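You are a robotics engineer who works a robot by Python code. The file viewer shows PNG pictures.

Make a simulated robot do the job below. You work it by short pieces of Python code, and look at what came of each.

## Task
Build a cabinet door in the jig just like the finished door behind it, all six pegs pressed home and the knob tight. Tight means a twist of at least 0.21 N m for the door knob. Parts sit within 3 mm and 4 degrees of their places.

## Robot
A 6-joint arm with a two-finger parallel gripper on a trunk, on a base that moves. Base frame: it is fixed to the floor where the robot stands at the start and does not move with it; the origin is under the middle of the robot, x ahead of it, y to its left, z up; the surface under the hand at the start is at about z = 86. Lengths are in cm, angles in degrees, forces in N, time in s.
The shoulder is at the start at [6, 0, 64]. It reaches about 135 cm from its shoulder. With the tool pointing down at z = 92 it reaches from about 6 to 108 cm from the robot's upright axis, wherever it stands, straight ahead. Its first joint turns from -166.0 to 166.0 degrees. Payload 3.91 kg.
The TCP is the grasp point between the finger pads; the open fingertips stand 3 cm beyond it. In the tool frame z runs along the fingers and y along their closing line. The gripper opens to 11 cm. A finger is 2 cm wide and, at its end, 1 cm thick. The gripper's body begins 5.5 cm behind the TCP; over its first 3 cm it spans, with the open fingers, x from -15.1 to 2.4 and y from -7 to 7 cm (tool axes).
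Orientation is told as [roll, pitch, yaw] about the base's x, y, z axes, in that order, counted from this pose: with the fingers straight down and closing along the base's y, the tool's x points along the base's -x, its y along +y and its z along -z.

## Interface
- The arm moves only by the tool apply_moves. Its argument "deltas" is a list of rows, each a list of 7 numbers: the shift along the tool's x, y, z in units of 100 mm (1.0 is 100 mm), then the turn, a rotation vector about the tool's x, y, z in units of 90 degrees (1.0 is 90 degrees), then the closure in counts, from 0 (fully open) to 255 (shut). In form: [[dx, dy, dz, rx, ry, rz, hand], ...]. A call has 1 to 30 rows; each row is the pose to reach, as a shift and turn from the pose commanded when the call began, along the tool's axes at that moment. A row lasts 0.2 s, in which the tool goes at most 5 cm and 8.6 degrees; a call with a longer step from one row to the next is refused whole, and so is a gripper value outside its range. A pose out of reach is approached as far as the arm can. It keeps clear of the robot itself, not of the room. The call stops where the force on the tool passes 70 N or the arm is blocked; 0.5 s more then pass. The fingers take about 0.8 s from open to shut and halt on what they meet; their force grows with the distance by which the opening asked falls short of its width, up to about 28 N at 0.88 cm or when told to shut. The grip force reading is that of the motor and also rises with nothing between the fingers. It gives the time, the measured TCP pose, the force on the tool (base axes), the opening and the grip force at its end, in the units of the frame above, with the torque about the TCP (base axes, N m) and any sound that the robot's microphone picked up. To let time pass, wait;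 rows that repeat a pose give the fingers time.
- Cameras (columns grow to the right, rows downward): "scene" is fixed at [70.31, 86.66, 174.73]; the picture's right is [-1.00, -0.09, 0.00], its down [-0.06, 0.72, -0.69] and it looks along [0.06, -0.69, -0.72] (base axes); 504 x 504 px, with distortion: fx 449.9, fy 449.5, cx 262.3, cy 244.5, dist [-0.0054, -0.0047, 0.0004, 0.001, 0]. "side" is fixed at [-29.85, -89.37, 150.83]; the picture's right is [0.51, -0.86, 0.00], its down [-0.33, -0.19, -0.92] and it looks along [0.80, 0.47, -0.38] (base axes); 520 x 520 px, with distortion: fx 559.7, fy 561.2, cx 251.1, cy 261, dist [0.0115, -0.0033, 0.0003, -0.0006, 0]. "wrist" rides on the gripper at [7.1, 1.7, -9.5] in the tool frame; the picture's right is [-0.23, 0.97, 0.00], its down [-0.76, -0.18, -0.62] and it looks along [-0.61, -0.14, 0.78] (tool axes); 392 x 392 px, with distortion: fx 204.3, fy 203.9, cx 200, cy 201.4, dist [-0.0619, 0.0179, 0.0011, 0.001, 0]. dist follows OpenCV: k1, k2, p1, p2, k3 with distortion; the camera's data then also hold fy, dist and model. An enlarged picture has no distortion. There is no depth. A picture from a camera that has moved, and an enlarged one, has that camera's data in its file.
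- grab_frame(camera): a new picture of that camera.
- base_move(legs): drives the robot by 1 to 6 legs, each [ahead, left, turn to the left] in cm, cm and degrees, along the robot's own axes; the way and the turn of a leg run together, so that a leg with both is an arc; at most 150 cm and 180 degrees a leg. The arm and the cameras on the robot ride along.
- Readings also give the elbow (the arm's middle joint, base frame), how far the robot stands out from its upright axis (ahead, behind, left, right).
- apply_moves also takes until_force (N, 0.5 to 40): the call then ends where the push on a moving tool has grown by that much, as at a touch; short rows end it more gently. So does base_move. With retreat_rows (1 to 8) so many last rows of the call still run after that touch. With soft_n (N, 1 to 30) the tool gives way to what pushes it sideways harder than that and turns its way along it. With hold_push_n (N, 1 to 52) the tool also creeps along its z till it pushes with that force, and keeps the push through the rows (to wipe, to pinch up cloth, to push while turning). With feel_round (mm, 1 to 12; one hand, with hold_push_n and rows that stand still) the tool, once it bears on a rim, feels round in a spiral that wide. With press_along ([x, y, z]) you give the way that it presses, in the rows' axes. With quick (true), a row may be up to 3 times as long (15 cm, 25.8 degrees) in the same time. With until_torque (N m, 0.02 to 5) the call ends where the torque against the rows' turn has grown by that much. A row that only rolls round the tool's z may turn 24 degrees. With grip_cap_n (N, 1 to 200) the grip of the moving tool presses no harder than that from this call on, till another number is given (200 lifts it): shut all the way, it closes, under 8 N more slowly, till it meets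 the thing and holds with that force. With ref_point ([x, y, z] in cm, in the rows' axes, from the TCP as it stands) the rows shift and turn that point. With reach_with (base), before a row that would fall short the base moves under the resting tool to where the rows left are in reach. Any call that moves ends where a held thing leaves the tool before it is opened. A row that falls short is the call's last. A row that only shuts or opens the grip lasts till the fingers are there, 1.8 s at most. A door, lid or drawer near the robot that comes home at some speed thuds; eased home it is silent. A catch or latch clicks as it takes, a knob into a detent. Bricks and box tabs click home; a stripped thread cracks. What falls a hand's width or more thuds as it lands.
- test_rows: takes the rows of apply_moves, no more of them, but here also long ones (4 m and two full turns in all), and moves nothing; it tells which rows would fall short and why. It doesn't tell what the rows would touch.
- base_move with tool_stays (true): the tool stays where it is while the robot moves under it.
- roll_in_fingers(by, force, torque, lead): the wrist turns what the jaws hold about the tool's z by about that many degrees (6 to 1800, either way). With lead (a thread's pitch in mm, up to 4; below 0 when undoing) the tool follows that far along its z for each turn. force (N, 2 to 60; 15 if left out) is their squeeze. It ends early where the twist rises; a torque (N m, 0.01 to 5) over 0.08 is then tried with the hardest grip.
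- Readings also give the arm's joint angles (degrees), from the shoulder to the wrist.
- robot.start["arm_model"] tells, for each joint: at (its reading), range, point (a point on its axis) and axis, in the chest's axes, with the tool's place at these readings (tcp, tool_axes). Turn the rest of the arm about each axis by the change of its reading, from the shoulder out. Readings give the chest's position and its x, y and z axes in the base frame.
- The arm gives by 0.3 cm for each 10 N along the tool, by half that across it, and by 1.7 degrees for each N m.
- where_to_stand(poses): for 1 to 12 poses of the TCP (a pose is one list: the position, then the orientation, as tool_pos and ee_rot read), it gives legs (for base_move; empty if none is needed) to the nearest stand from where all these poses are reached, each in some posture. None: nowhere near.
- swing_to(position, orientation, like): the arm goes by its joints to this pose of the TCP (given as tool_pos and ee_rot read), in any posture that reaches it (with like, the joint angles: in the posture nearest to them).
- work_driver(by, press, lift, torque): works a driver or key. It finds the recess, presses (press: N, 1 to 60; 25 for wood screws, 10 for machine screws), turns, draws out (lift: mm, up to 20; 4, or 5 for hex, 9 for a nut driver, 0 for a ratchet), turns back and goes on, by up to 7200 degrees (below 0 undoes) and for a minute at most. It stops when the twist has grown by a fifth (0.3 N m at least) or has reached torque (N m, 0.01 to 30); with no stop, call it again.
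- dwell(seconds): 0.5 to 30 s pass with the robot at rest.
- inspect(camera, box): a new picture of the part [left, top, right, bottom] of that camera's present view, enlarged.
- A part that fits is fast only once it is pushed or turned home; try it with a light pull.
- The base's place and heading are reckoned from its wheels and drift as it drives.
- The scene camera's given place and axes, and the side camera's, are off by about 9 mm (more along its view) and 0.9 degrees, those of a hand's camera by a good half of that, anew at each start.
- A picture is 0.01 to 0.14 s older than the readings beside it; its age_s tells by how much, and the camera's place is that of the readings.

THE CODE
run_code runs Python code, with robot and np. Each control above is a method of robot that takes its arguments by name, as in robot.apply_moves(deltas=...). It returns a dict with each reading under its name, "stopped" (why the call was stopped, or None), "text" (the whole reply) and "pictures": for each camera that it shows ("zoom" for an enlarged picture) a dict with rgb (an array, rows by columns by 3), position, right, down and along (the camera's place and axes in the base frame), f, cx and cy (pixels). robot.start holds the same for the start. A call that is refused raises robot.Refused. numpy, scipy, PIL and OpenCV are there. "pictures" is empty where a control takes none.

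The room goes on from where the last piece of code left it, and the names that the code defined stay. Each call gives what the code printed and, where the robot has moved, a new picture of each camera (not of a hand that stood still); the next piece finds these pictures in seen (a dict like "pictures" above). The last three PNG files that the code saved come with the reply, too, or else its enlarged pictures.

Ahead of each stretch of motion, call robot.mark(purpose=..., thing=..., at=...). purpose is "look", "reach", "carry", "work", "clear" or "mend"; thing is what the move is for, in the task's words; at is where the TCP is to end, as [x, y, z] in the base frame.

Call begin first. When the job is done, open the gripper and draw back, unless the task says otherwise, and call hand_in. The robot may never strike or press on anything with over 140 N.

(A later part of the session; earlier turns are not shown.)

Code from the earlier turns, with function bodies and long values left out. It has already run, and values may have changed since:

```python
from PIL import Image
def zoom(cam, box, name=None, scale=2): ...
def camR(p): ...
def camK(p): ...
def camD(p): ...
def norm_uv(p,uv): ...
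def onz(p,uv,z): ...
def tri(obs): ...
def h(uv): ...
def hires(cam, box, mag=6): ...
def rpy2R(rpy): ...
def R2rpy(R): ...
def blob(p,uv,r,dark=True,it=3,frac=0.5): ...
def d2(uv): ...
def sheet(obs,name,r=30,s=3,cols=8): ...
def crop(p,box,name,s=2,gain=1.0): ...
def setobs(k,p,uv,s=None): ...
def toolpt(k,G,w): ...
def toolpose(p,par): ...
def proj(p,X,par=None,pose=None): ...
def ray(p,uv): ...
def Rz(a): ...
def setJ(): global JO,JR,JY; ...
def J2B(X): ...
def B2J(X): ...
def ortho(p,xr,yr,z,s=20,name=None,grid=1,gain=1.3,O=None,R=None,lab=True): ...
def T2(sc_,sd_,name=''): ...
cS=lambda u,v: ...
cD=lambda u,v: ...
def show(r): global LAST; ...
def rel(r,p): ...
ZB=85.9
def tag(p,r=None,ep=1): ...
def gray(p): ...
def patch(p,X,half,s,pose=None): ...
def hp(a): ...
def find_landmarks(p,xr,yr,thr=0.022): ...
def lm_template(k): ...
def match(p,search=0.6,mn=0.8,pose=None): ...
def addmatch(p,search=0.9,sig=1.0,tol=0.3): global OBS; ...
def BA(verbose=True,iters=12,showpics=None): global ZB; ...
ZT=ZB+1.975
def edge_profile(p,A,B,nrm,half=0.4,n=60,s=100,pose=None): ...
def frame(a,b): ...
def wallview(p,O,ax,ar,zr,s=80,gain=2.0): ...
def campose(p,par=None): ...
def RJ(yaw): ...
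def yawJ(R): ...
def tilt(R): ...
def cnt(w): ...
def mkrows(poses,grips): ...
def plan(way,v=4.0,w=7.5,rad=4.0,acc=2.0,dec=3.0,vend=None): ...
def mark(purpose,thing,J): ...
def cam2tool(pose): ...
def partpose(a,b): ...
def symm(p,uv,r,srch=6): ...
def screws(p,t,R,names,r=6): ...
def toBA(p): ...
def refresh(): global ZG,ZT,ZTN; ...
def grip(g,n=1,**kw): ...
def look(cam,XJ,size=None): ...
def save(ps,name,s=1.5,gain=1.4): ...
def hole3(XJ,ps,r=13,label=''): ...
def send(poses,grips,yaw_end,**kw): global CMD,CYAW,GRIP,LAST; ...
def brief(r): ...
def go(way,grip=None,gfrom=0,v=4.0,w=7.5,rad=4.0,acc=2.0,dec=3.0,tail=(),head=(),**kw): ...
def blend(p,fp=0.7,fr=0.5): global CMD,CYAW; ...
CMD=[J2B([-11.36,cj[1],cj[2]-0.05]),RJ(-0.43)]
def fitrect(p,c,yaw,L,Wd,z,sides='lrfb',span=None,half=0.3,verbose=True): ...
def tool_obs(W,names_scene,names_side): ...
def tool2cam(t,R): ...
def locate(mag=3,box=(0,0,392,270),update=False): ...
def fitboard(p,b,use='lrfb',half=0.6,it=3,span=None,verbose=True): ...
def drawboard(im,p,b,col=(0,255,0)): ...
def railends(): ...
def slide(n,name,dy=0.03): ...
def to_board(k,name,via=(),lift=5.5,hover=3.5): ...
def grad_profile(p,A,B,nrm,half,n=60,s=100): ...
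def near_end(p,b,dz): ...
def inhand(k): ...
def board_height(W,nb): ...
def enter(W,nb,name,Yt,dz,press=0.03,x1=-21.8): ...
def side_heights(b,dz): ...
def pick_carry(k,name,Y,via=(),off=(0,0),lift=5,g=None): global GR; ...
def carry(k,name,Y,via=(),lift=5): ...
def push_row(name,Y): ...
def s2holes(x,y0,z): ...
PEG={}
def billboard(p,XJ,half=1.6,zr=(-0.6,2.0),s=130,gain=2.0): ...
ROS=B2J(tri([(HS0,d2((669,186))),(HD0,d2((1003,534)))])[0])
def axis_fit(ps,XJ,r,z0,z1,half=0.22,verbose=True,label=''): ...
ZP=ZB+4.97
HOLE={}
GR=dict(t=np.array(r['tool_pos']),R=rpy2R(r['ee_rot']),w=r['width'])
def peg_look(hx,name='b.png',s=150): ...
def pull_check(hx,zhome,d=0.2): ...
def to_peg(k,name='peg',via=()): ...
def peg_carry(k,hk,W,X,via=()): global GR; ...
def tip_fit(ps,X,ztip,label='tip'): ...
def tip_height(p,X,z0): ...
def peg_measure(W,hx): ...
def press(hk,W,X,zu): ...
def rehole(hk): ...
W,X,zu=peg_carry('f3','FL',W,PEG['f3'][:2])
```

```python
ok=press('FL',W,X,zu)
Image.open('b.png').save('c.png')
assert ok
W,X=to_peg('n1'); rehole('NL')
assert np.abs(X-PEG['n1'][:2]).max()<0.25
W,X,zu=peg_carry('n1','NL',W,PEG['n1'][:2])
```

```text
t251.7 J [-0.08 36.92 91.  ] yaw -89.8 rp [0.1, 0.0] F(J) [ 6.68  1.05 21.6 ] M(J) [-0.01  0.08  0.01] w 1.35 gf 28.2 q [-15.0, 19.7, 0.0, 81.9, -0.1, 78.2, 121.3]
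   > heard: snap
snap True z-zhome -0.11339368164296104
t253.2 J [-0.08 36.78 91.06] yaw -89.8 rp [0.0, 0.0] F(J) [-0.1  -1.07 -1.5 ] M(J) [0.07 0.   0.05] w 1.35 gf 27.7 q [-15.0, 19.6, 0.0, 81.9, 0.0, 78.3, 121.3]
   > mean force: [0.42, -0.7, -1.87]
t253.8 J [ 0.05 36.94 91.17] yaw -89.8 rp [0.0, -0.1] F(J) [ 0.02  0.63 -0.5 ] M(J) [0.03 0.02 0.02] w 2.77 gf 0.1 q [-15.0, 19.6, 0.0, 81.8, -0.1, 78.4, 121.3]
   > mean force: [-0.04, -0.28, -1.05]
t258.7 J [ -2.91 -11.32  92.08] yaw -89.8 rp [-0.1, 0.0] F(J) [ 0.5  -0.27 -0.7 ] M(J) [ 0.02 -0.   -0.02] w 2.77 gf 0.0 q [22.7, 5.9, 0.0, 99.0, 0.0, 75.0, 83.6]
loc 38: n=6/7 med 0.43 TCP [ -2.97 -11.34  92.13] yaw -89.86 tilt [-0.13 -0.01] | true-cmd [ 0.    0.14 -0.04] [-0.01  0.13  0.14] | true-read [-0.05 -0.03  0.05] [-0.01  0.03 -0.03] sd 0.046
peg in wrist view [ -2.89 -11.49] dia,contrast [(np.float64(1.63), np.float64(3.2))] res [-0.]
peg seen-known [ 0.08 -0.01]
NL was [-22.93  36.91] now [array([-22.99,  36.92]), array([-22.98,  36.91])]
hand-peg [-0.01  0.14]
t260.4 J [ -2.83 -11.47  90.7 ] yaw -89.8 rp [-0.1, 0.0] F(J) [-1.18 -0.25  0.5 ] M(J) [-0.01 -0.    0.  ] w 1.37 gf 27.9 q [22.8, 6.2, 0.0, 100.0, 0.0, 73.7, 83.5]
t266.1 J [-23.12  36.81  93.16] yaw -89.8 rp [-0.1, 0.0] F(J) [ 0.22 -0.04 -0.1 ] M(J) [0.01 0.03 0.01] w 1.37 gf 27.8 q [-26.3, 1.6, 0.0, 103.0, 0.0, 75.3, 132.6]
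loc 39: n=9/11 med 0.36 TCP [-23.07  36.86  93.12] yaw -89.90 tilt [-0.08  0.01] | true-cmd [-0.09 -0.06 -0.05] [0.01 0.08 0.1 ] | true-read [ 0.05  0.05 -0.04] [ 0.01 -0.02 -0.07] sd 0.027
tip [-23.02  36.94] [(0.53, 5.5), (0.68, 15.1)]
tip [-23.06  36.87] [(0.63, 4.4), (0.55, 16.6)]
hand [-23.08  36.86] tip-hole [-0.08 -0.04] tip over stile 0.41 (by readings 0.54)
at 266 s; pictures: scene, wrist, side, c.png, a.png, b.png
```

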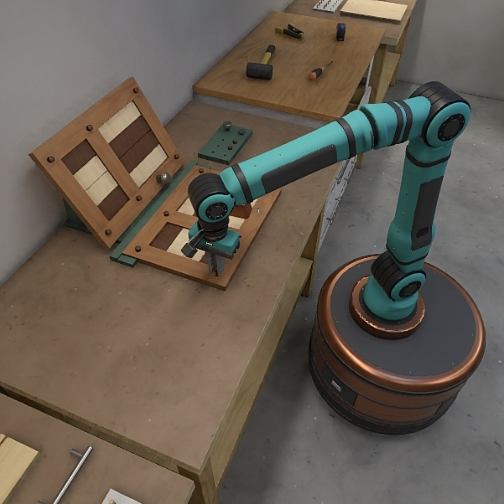

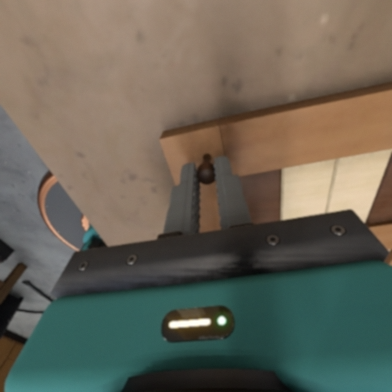

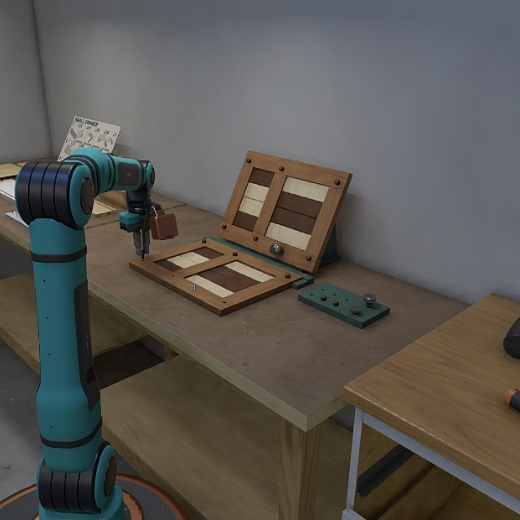

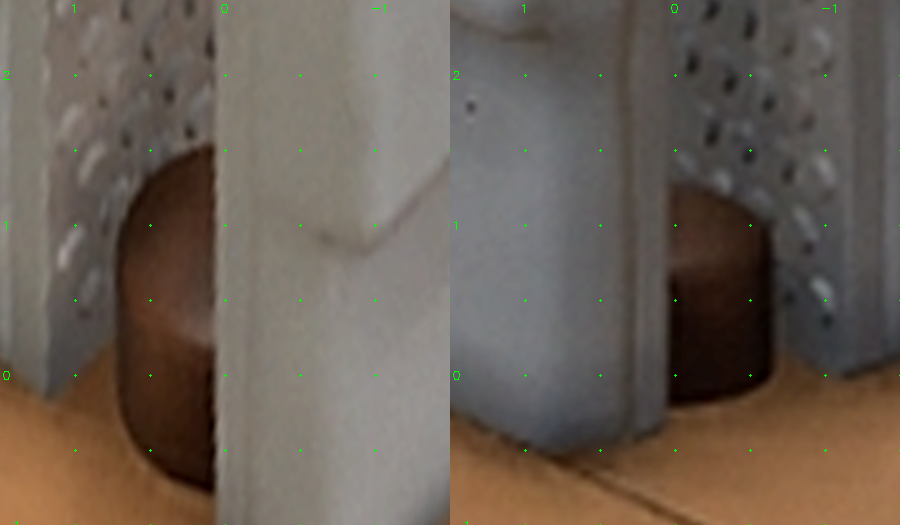

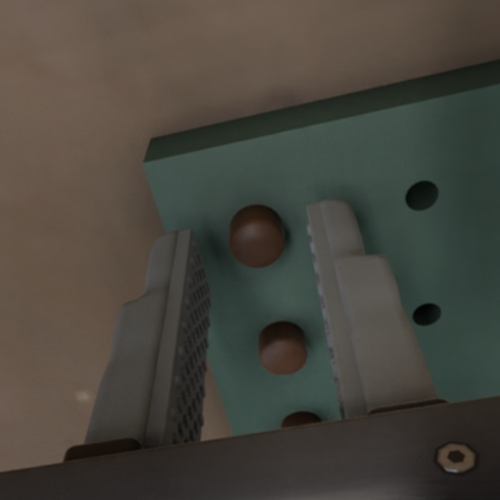

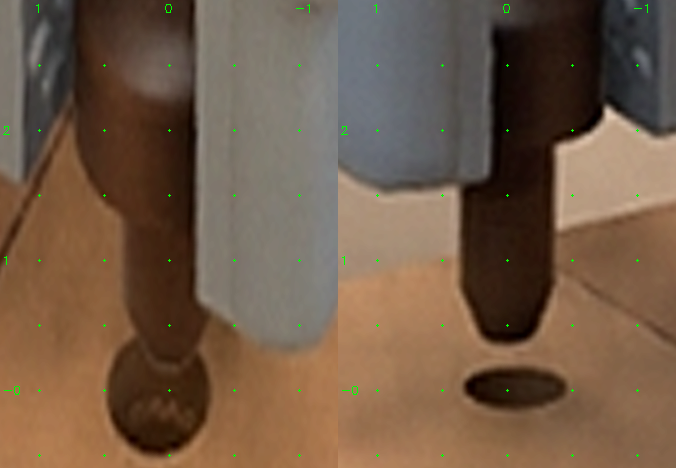

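```python
ok=press('NL',W,X,zu)
Image.open('b.png').save('c.png')
assert ok
W,X=to_peg('n2'); rehole('NM')
assert np.abs(X-PEG['n2'][:2]).max()<0.25
W,X,zu=peg_carry('n2','NM',W,PEG['n2'][:2])
```

```text
t268.8 J [-22.96  36.95  90.97] yaw -89.8 rp [0.0, 0.1] F(J) [-0.97  2.21 24.6 ] M(J) [-0.    0.08 -0.03] w 1.37 gf 28.3 q [-26.2, 2.2, 0.0, 104.6, 0.0, 73.0, 132.5]
   > heard: snap
snap True z-zhome -0.08525599216916646
t270.3 J [-22.96  36.96  90.97] yaw -89.8 rp [0.0, 0.0] F(J) [-0.08  0.6  -1.7 ] M(J) [ 0.02 -0.01  0.02] w 1.37 gf 27.9 q [-26.3, 2.1, 0.0, 104.6, 0.0, 73.1, 132.6]
   > mean force: [-0.34, 0.83, -0.73]
t270.9 J [-22.9   37.    91.08] yaw -89.8 rp [0.0, 0.0] F(J) [-0.83 -0.35  0.3 ] M(J) [-0.02  0.   -0.03] w 2.75 gf 0.1 q [-26.3, 2.1, 0.0, 104.5, 0.0, 73.2, 132.6]
   > mean force: [0.2, 0.37, -0.46]
t276.1 J [ -2.95 -15.38  92.23] yaw -89.8 rp [-0.1, 0.0] F(J) [ 0.51 -1.    0.  ] M(J) [ 0.01 -0.01 -0.02] w 2.75 gf 0.2 q [26.2, 6.4, 0.0, 98.2, 0.0, 75.3, 80.0]
loc 40: n=10/10 med 0.37 TCP [ -2.98 -15.43  92.26] yaw -89.88 tilt [-0.1  -0.01] | true-cmd [-0.01  0.05  0.09] [-0.01  0.1   0.12] | true-read [-0.03 -0.04  0.03] [-0.01 -0.   -0.04] sd 0.021
peg in wrist view [ -2.89 -15.49] dia,contrast [(np.float64(1.63), np.float64(3.8))] res [0.]
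peg seen-known [ 0.09 -0.01]
NM was [-22.92  21.92] now [array([-22.92,  21.96]), array([-22.92,  21.93])]
hand-peg [-0.01  0.05]
t277.8 J [ -2.97 -15.61  90.92] yaw -89.8 rp [-0.2, 0.1] F(J) [ 0.06 -0.19 -0.1 ] M(J) [ 0.03  0.01 -0.01] w 1.38 gf 27.7 q [26.3, 6.7, 0.0, 99.3, 0.1, 73.9, 80.0]
t282.8 J [-22.97  21.89  93.06] yaw -89.8 rp [-0.1, 0.0] F(J) [-0.09 -0.76 -0.2 ] M(J) [-0.   -0.02 -0.01] w 1.38 gf 28.7 q [-14.0, -6.8, 0.0, 111.7, 0.1, 75.1, 120.2]
loc 41: n=1/1 med 0.00 TCP [-22.97  21.89  93.06] yaw -89.84 tilt [-0.1 -0. ] | true-cmd [-0.05 -0.05 -0.11] [-0.    0.1   0.16] | true-read [0. 0. 0.] [0. 0. 0.] sd 0.08
tip [-22.94  21.93] [(0.51, 8.7), (0.44, 13.5)]
tip [-22.94  21.94] [(0.63, 7.4), (0.57, 15.9)]
hand [-22.98  21.89] tip-hole [-0.02 -0.01] tip over stile 0.41 (by readings 0.26)
at 283 s; pictures: scene, wrist, side, c.png, a.png, b.png
```

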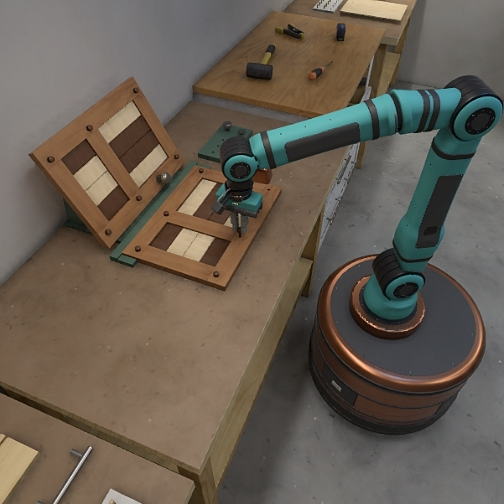

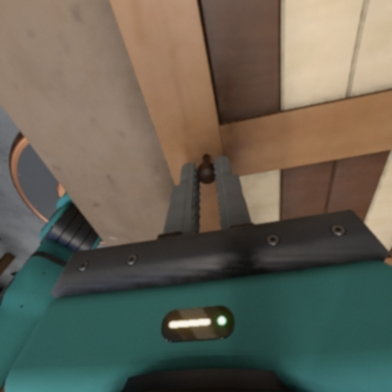

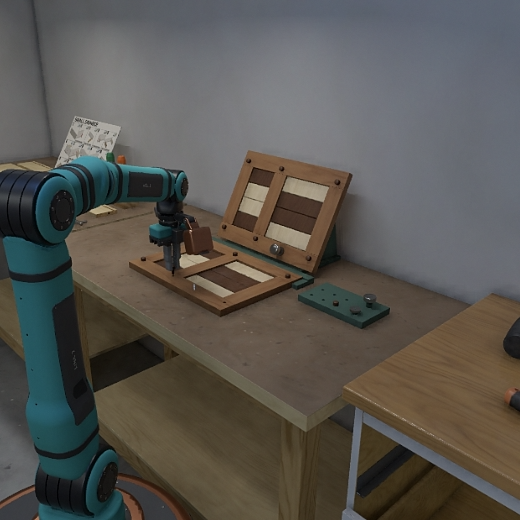

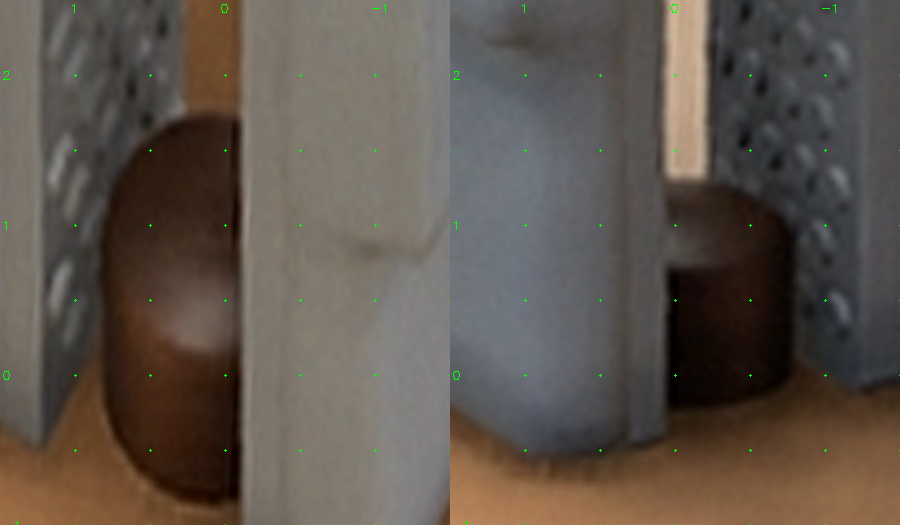

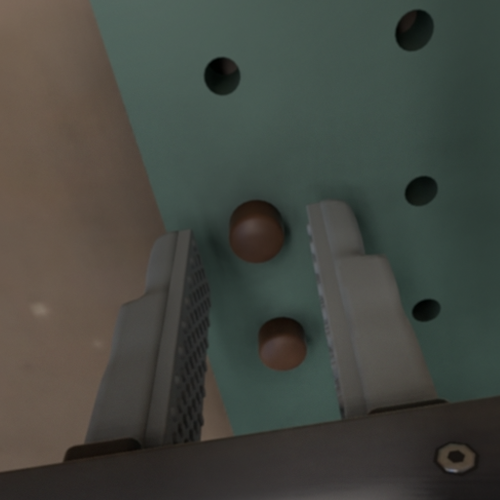

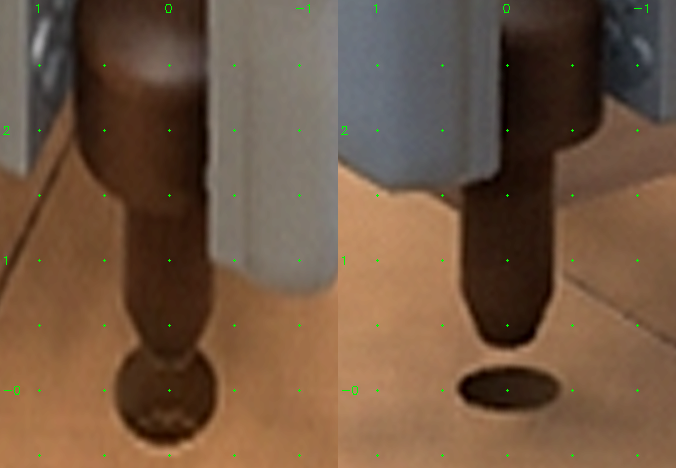

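```python
_pc=pull_check
def pull_check(hx,zhome,d=0.2): return _pc(hx,zhome,0.22)
ok=press('NM',W,X,zu)
Image.open('b.png').save('c.png')
assert ok
W,X=to_peg('n3'); rehole('NR')
assert np.abs(X-PEG['n3'][:2]).max()<0.25
W42=W
W,X,zu=peg_carry('n3','NR',W,PEG['n3'][:2])
```

```text
t286.2 J [-22.98  22.1   90.97] yaw -89.8 rp [-0.1, 0.0] F(J) [-0.64 -1.34  1.7 ] M(J) [-0.01 -0.   -0.04] w 1.38 gf 28.3 q [-14.0, -6.3, 0.0, 113.5, 0.0, 72.8, 120.3]
   > heard: snap
   > stopped in row 13: the force on the tool changed by as much as was asked; the commanded pose now lies on the row's line, as far along as the tool got
snap True z-zhome -0.05339368164295877
t287.2 J [-22.93  21.93  91.08] yaw -89.8 rp [-0.1, 0.0] F(J) [ 0.42 -0.71 -3.3 ] M(J) [-0.   -0.05  0.01] w 1.38 gf 28.5 q [-14.0, -6.4, 0.0, 113.4, 0.0, 72.9, 120.3]
   > mean force: [-0.21, -0.91, -4.01]
t288.7 J [-22.96  21.96  91.04] yaw -89.8 rp [-0.1, -0.1] F(J) [ 0.2  -0.67 -0.1 ] M(J) [-0.04 -0.   -0.02] w 2.79 gf 0.0 q [-14.1, -6.3, 0.0, 113.5, 0.0, 72.9, 120.4]
   > mean force: [0.01, -0.35, -0.68]
t293.2 J [ -2.85 -19.59  92.45] yaw -89.8 rp [-0.2, 0.0] F(J) [-0.15 -0.56  0.1 ] M(J) [ 0.01 -0.01  0.04] w 2.79 gf 0.0 q [29.7, 7.2, 0.0, 97.1, 0.0, 75.6, 76.6]
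loc 42: n=12/13 med 0.36 TCP [ -2.94 -19.48  92.36] yaw -89.88 tilt [-0.2   0.02] | true-cmd [ 0.03 -0.01  0.19] [0.02 0.2  0.12] | true-read [-0.09  0.11 -0.09] [ 0.02 -0.   -0.05] sd 0.017
peg in wrist view [ -2.87 -19.49] dia,contrast [(np.float64(1.63), np.float64(3.3))] res [0.]
peg seen-known [ 0.1  -0.02]
NR was [-22.93  -0.05] now [array([-22.93,   0.02]), array([-22.93,   0.01])]
hand-peg [ 0.02 -0.01]
t294.7 J [ -2.96 -19.52  91.02] yaw -89.8 rp [-0.2, 0.1] F(J) [1.25 0.37 1.7 ] M(J) [ 0.01 -0.06 -0.03] w 1.36 gf 28.2 q [29.6, 7.4, 0.0, 98.3, 0.0, 74.3, 76.6]
t298.8 J [-22.76   0.04  93.34] yaw -89.8 rp [-0.3, 0.1] F(J) [ 0.5  -0.27  0.4 ] M(J) [ 0.01 -0.02  0.02] w 1.36 gf 28.1 q [10.9, -13.4, 0.0, 117.5, 0.1, 76.1, 95.3]
loc 43: n=14/15 med 0.72 TCP [-22.84   0.08  93.31] yaw -89.88 tilt [-0.29  0.1 ] | true-cmd [0.09 0.07 0.14] [0.1  0.29 0.12] | true-read [-0.08  0.04 -0.03] [ 0.   -0.01 -0.04] sd 0.024
tip [-22.86  -0.  ] [(0.66, 5.5), (0.63, 15.5)]
tip [-22.86  -0.  ] [(0.61, 6.0), (0.58, 16.2)]
hand [-22.86   0.09] tip-hole [ 0.07 -0.02] tip over stile 0.35 (by readings 0.41)
at 299 s; pictures: scene, wrist, side, c.png, a.png, b.png
```

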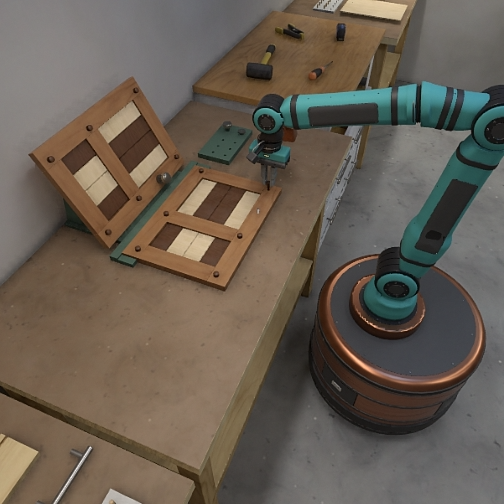

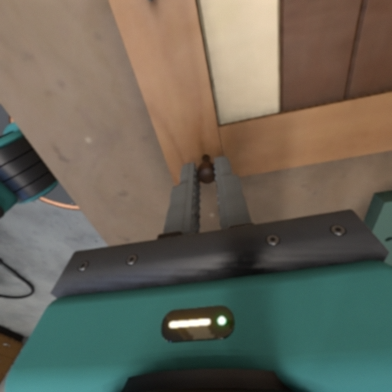

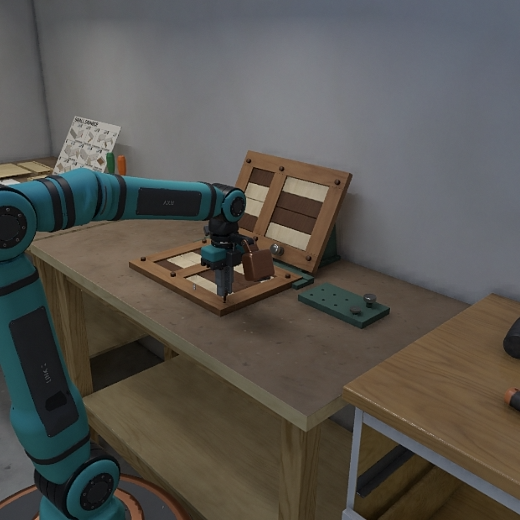

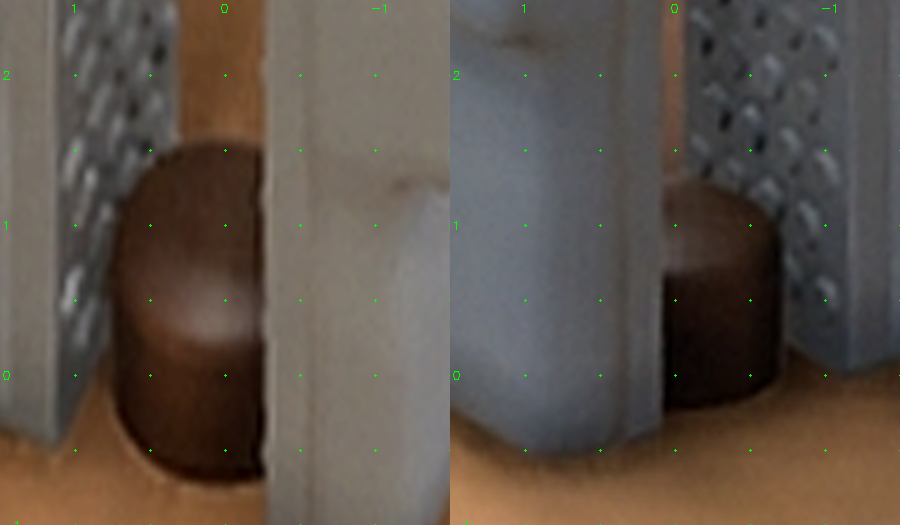

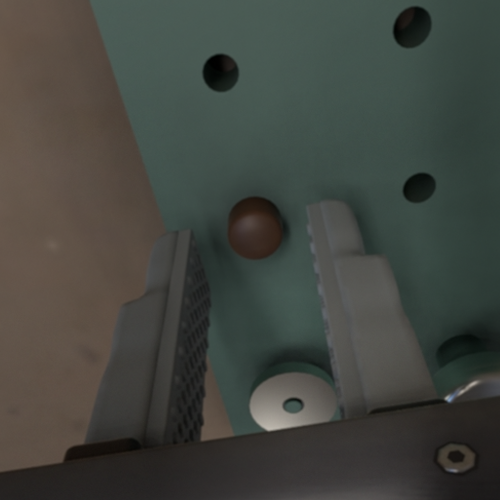

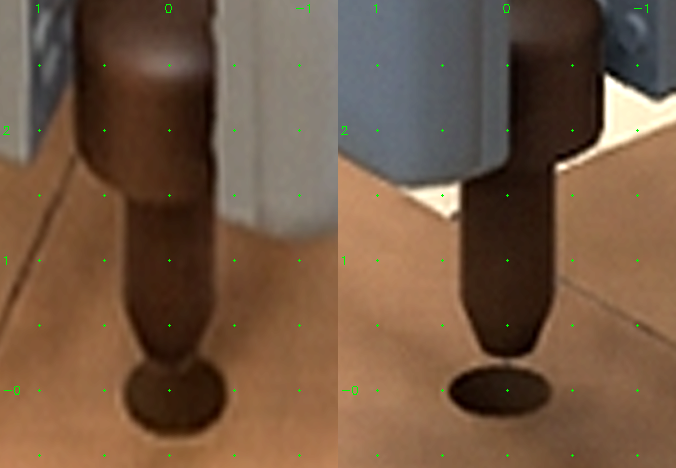

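```python
ok=press('NR',W,X,zu)
Image.open('b.png').save('c.png')
assert ok
ZW=ZB+5.5; g=ROS[:2]; cj=B2J(CMD[0])
mark('clear','peg',[cj[0],cj[1],ZP+4.5])
grip(cnt(3.8))
mark('reach','knob washer',[*g,ZW])
go([([cj[0],cj[1],ZP+5.2],-90),([g[0]-0.3,g[1],ZP+5.2],-90),([*g,ZW+1.3],-90)],v=4.0,rad=2.2,acc=3,dec=5)
W=locate(); Image.fromarray(W['rgb'][300:800,400:900]).save('a.png')
ps=[look(c,[-23.93,11,ZT+1],70) for c in ('scene','side')]
STUD=axis_fit(ps,[-23.93,11.0],0.3,ZT+0.3,ZT+1.4,label='stud')
Image.fromarray(np.hstack([billboard(p,[*STUD,ZT],1.3,(-0.6,2.8),180,1.5) for p in ps])).save('b.png')
```

```text
t301.6 J [-23.02   0.01  90.95] yaw -89.8 rp [-0.2, 0.1] F(J) [-1.92 -0.57 18.6 ] M(J) [ 0.    0.   -0.01] w 1.37 gf 27.8 q [10.9, -13.0, 0.0, 119.6, 0.0, 73.5, 95.4]
   > heard: snap
snap True z-zhome -0.2579135429552082
t303.0 J [-22.78  -0.13  91.37] yaw -89.8 rp [-0.3, 0.1] F(J) [-0.17  0.58 -2.8 ] M(J) [ 0.02 -0.01  0.01] w 1.36 gf 28.0 q [11.0, -13.1, 0.0, 119.3, 0.1, 73.9, 95.3]
   > mean force: [0.49, 1.0, -3.89]
t303.9 J [-22.91   0.01  91.42] yaw -89.8 rp [-0.3, 0.1] F(J) [-0.12  0.07  0.  ] M(J) [-0.01 -0.02  0.01] w 3.76 gf 0.0 q [10.9, -13.2, 0.0, 119.2, 0.1, 74.1, 95.3]
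   > mean force: [0.21, 0.19, -1.06]
t307.7 J [ -3.03 -25.47  92.93] yaw -89.8 rp [-0.3, 0.2] F(J) [ 0.06 -0.19  0.2 ] M(J) [-0.01  0.01  0.02] w 3.76 gf 0.1 q [34.5, 8.7, 0.0, 94.8, 0.0, 76.6, 71.7]
loc 44: n=8/10 med 0.53 TCP [ -3.   -25.38  92.86] yaw -89.87 tilt [-0.31  0.2 ] | true-cmd [-0.04  0.08  0.17] [0.2  0.31 0.13] | true-read [ 0.04  0.08 -0.07] [ 0.    0.01 -0.03] sd 0.018
stud [-23.91  10.93] dia,contrast [(np.float64(0.58), np.float64(7.7)), (np.float64(0.58), np.float64(12.2))] res [-0.  0.]
at 308 s; pictures: scene, wrist, side, c.png, a.png, b.png
```

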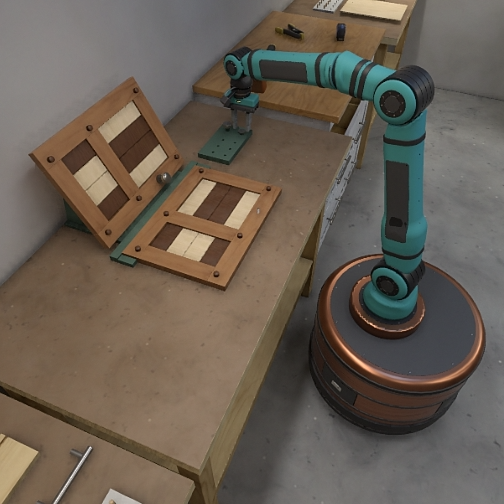

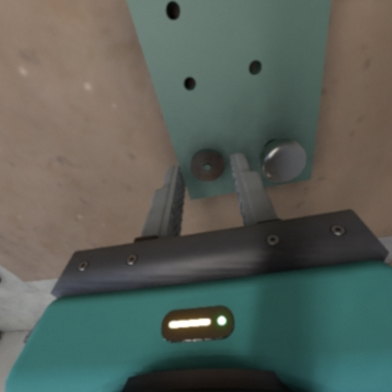

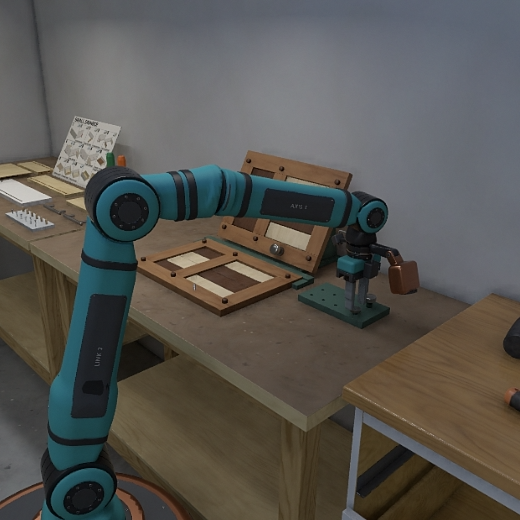

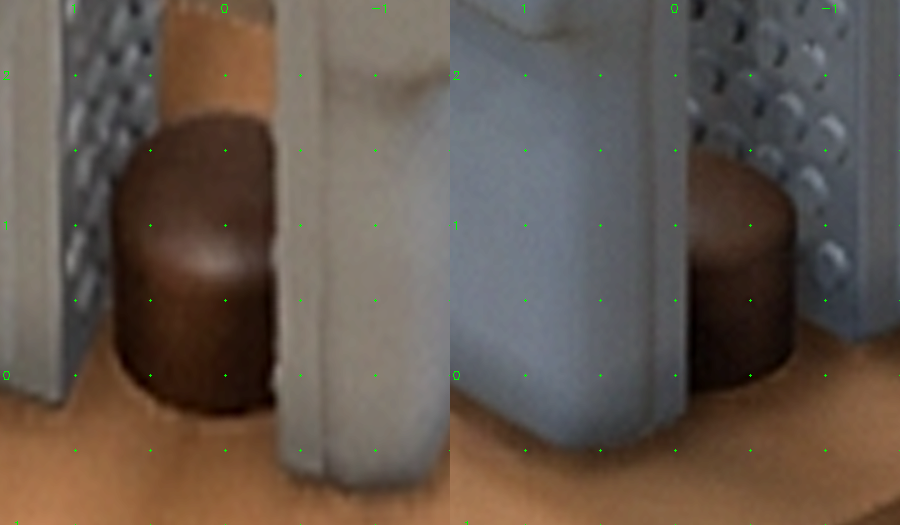

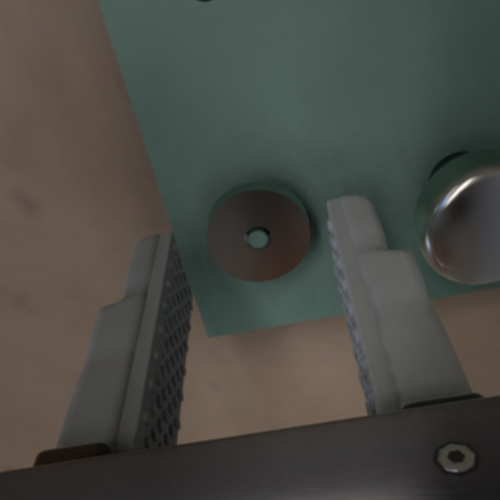

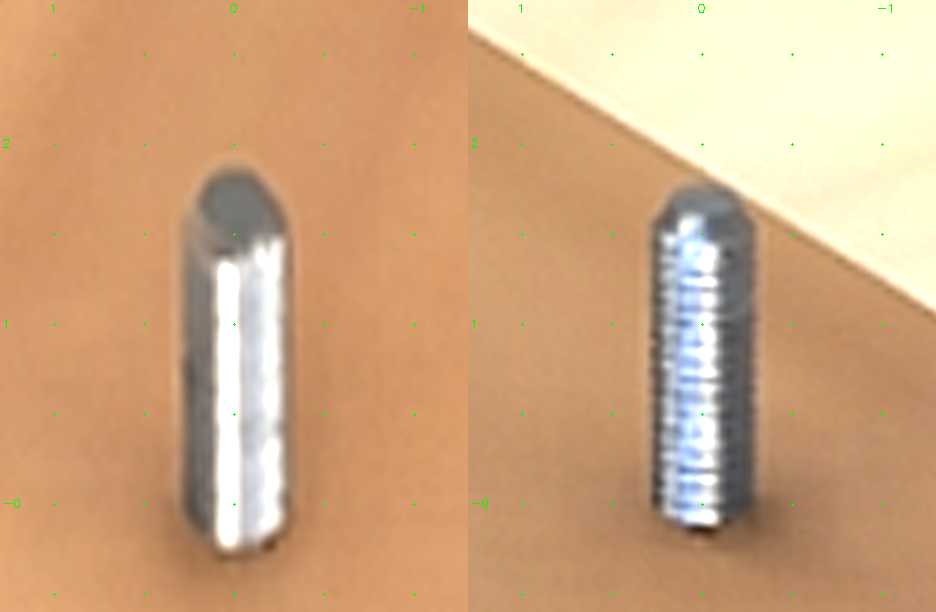

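```python
def peg_survey():
    rows=[[],[]]
    for hk in HOLE:
        ps=[look(c,[*HOLE[hk],ZT+0.5],70) for c in ('scene','side')]
        X=axis_fit(ps,HOLE[hk],0.74,ZT+0.15,ZT+0.7,verbose=False)
        p=ps[1]; o=B2J(campose(p)[0]); d=X-o[:2]; d/=np.linalg.norm(d); n=np.array([-d[1],d[0]]); f=X-0.74*d
        oo,gg=grad_profile(p,J2B([*(f+0.15*n),ZT]),J2B([*(f-0.15*n),ZT]),[0,0,1.],0.3,n=8)
        print(hk,X,'underside over stile top %.2f'%oo[gg.argmax()])
        for i in (0,1): rows[i].append(billboard(ps[i],[*X,ZT],1.2,(-1.0,1.9),100,1.6))
    Image.fromarray(np.vstack([np.hstack(r_) for r_ in rows])).save('a.png')
peg_survey()
save([look('scene',[-12,18,ZT],190),look('side',[-12,18,ZT],190)],'b.png')
```

```text
FR [ 0.07 -0.01] underside over stile top -0.01
FM [ 0.08 21.97] underside over stile top -0.01
FL [ 0.04 36.96] underside over stile top 0.02
NR [-22.9   -0.06] underside over stile top -0.01
NM [-22.92  21.93] underside over stile top 0.00
NL [-22.92  36.92] underside over stile top 0.03
at 308 s; pictures: a.png, b.png
```

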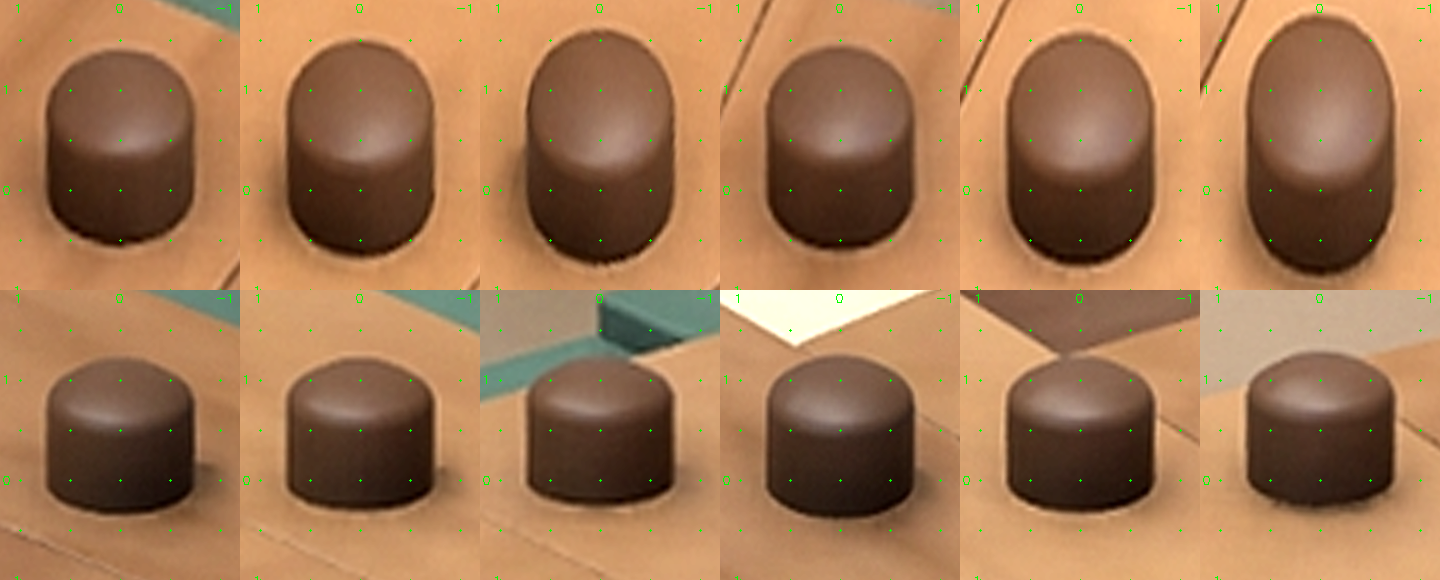

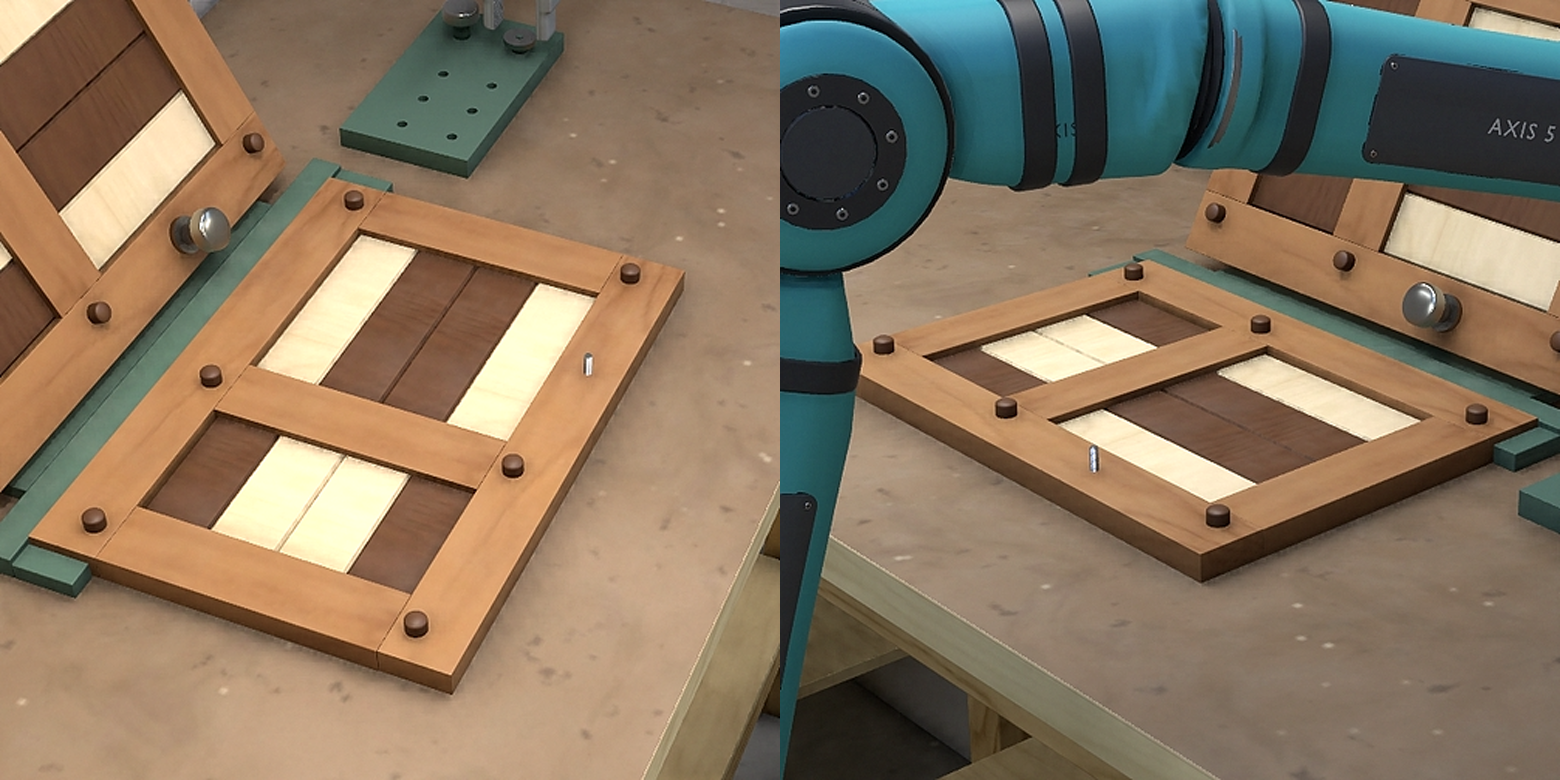

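```python
t,R=W['true']; tip=B2J(t+R@[0,0,4]); cj=B2J(CMD[0]); tg=cj[:2]-0.6*(tip[:2]-ROS[:2]); print(tip[:2]-ROS[:2])
r=go([([*tg,ZW+0.7],-90),([*tg,ZW-0.13],-90)],v=0.55,rad=0.25,acc=1,dec=1.5,tail=[255])
GR=dict(t=np.array(r['tool_pos']),R=rpy2R(r['ee_rot']),w=r['width']); assert 2.5<r['width']<2.95
ZS=ZT+1.68
mark('carry','knob washer',[*STUD,ZS+3.4])
r=go([([*tg,ZW+4.5],-90),([*STUD,ZW+4.5],-90),([*STUD,ZS+3.35],-90)],v=3.6,rad=[2.2,1.6],acc=4,dec=5)
W=locate()
pw=robot.inspect(camera='wrist',box=[175,135,241,201])['pictures']['zoom']; pw['cam']='wrist'; pw['pose']=W['pose']
ps=[look(c,[*STUD,ZS+0.5],60) for c in ('scene','side')]
save(ps,'b.png',gain=1.7); save([pw],'a.png',gain=1.7)
```

```text
[-0.06  0.09]
t309.2 J [ -2.91 -25.48  91.58] yaw -89.8 rp [-0.3, -0.4] F(J) [ 0.5  -0.27 -0.5 ] M(J) [0.   0.   0.02] w 2.69 gf 28.0 q [34.4, 8.9, 0.0, 95.9, -0.4, 75.1, 71.9]
t314.0 J [-23.92  10.93  93.07] yaw -89.9 rp [0.1, 0.1] F(J) [ 0.69 -0.21  0.1 ] M(J) [0.   0.02 0.  ] w 2.69 gf 28.4 q [-2.7, -12.2, 0.0, 116.7, 0.0, 75.3, 109.1]
loc 45: n=2/2 med 0.10 TCP [-23.88  10.9   93.07] yaw -89.93 tilt [0.11 0.08] | true-cmd [ 0.04 -0.04  0.15] [ 0.08 -0.11  0.07] | true-read [ 0.04 -0.03  0.  ] [-0.02 -0.01  0.01] sd 0.041
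at 314 s; pictures: scene, wrist, side, b.png, a.png
```

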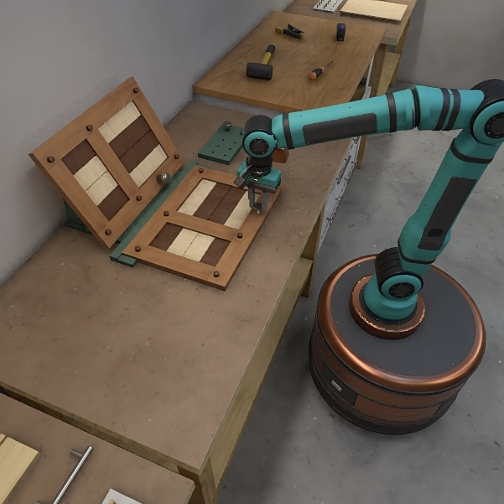

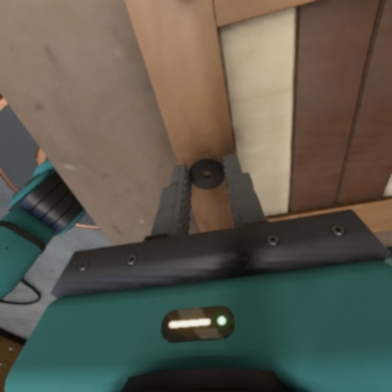

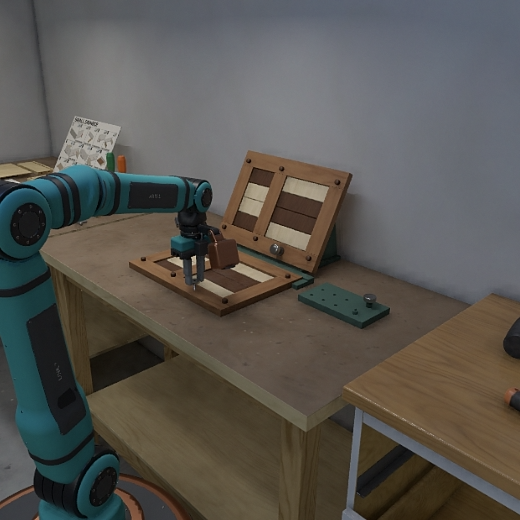

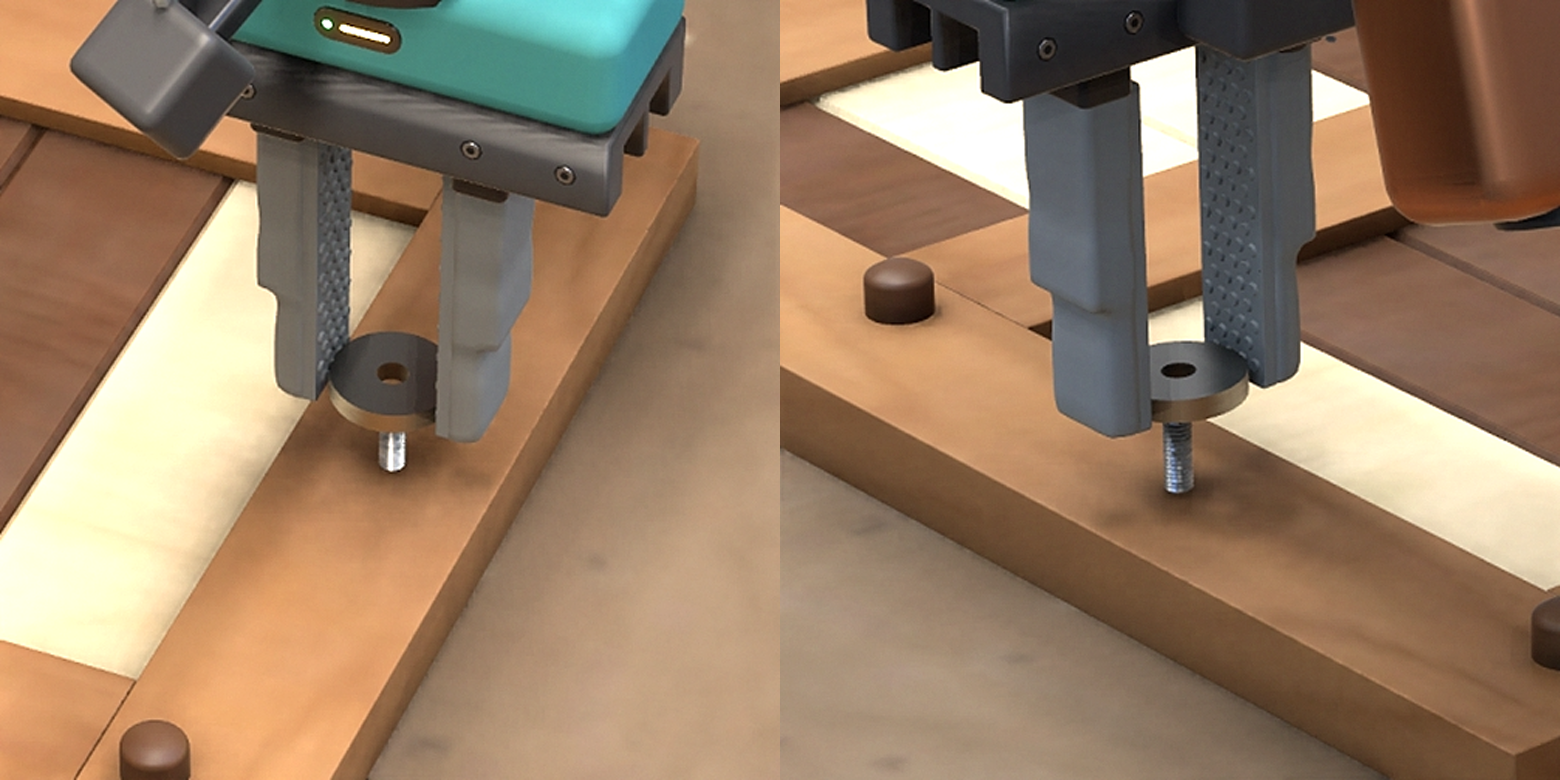

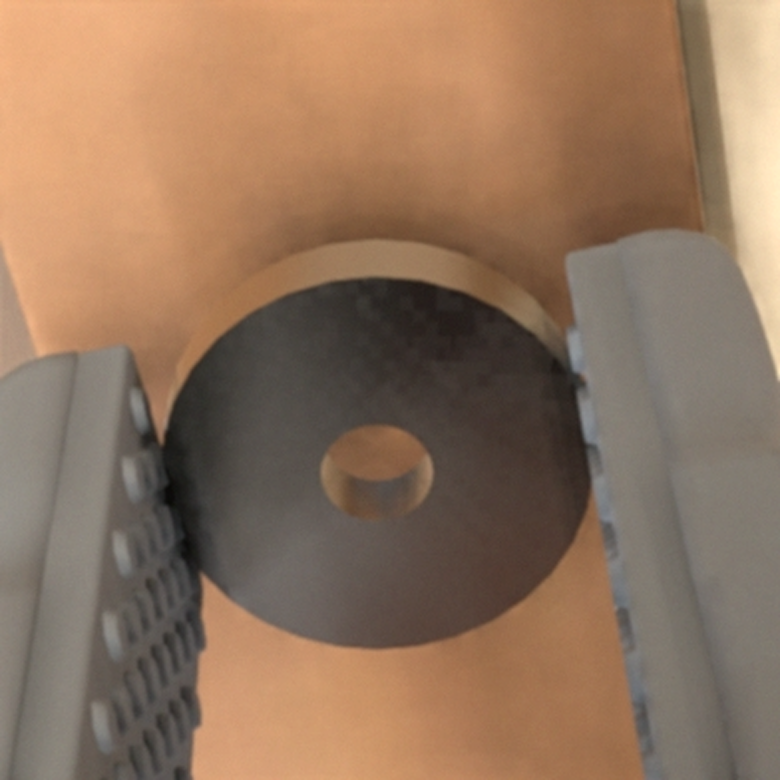

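```python
u0,s0=symm(ps[0],((392+.5)*504/780-.5,(373+.5)*504/780-.5),13,3); u1=blob(ps[1],((398+.5)/1.5-.5,(370+.5)/1.5-.5),14)
Xw,e=tri([(ps[0],u0),(ps[1],u1)]); Xw=B2J(Xw); print(Xw,e,'hole-stud',Xw[:2]-STUD,'underside over stud top',Xw[2]-0.5-ZS)
print('wrist',B2J(onz(pw,((377+.5)*392/780-.5,(472+.5)*392/780-.5),Xw[2])))
print(axis_fit(ps,STUD,0.3,ZT+0.2,ZT+0.7,label='stud'))
Image.fromarray(np.hstack([billboard(p,[*STUD,ZT],1.8,(-0.6,3.8),140,1.7) for p in ps])).save('b.png')
```

```text
[-23.85  10.87  90.52] [0.029995996801250226, 0.029995996801237195] hole-stud [ 0.07 -0.06] underside over stud top 0.4386352788985022
wrist [-23.87  10.87  90.52]
stud [-23.89  10.88] dia,contrast [(np.float64(0.59), np.float64(9.6)), (np.float64(0.54), np.float64(3.5))] res [0. 0.]
[-23.89  10.88]
at 314 s; pictures: b.png
```

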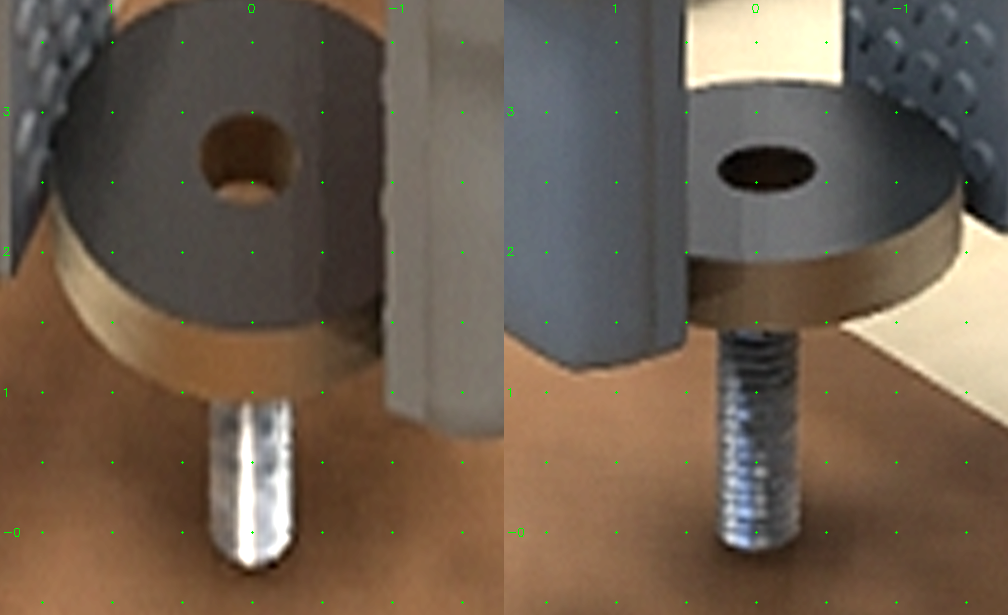

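```python
cj=B2J(CMD[0]); tg=cj[:2]+[-0.04,0.04]
mark('carry','knob washer',[*STUD,cj[2]-2.05])
r=go([([*tg,cj[2]-0.2],-90),([*tg,cj[2]-2.08],-90)],v=0.25,rad=0.05,acc=1.5,dec=2,until_force=5)
ps=[look(c,[*STUD,ZS-0.5],60) for c in ('scene','side')]
Image.fromarray(np.hstack([billboard(p,[*STUD,ZT],1.8,(-1.8,2.6),140,1.7) for p in ps])).save('b.png')
```

```text
t316.5 J [-23.95  11.08  90.99] yaw -89.9 rp [0.1, 0.1] F(J) [0.48 0.14 0.8 ] M(J) [-0.02  0.01  0.03] w 2.69 gf 27.5 q [-3.0, -11.8, 0.0, 118.5, 0.0, 73.0, 109.3]
at 317 s; pictures: scene, wrist, side, b.png
```

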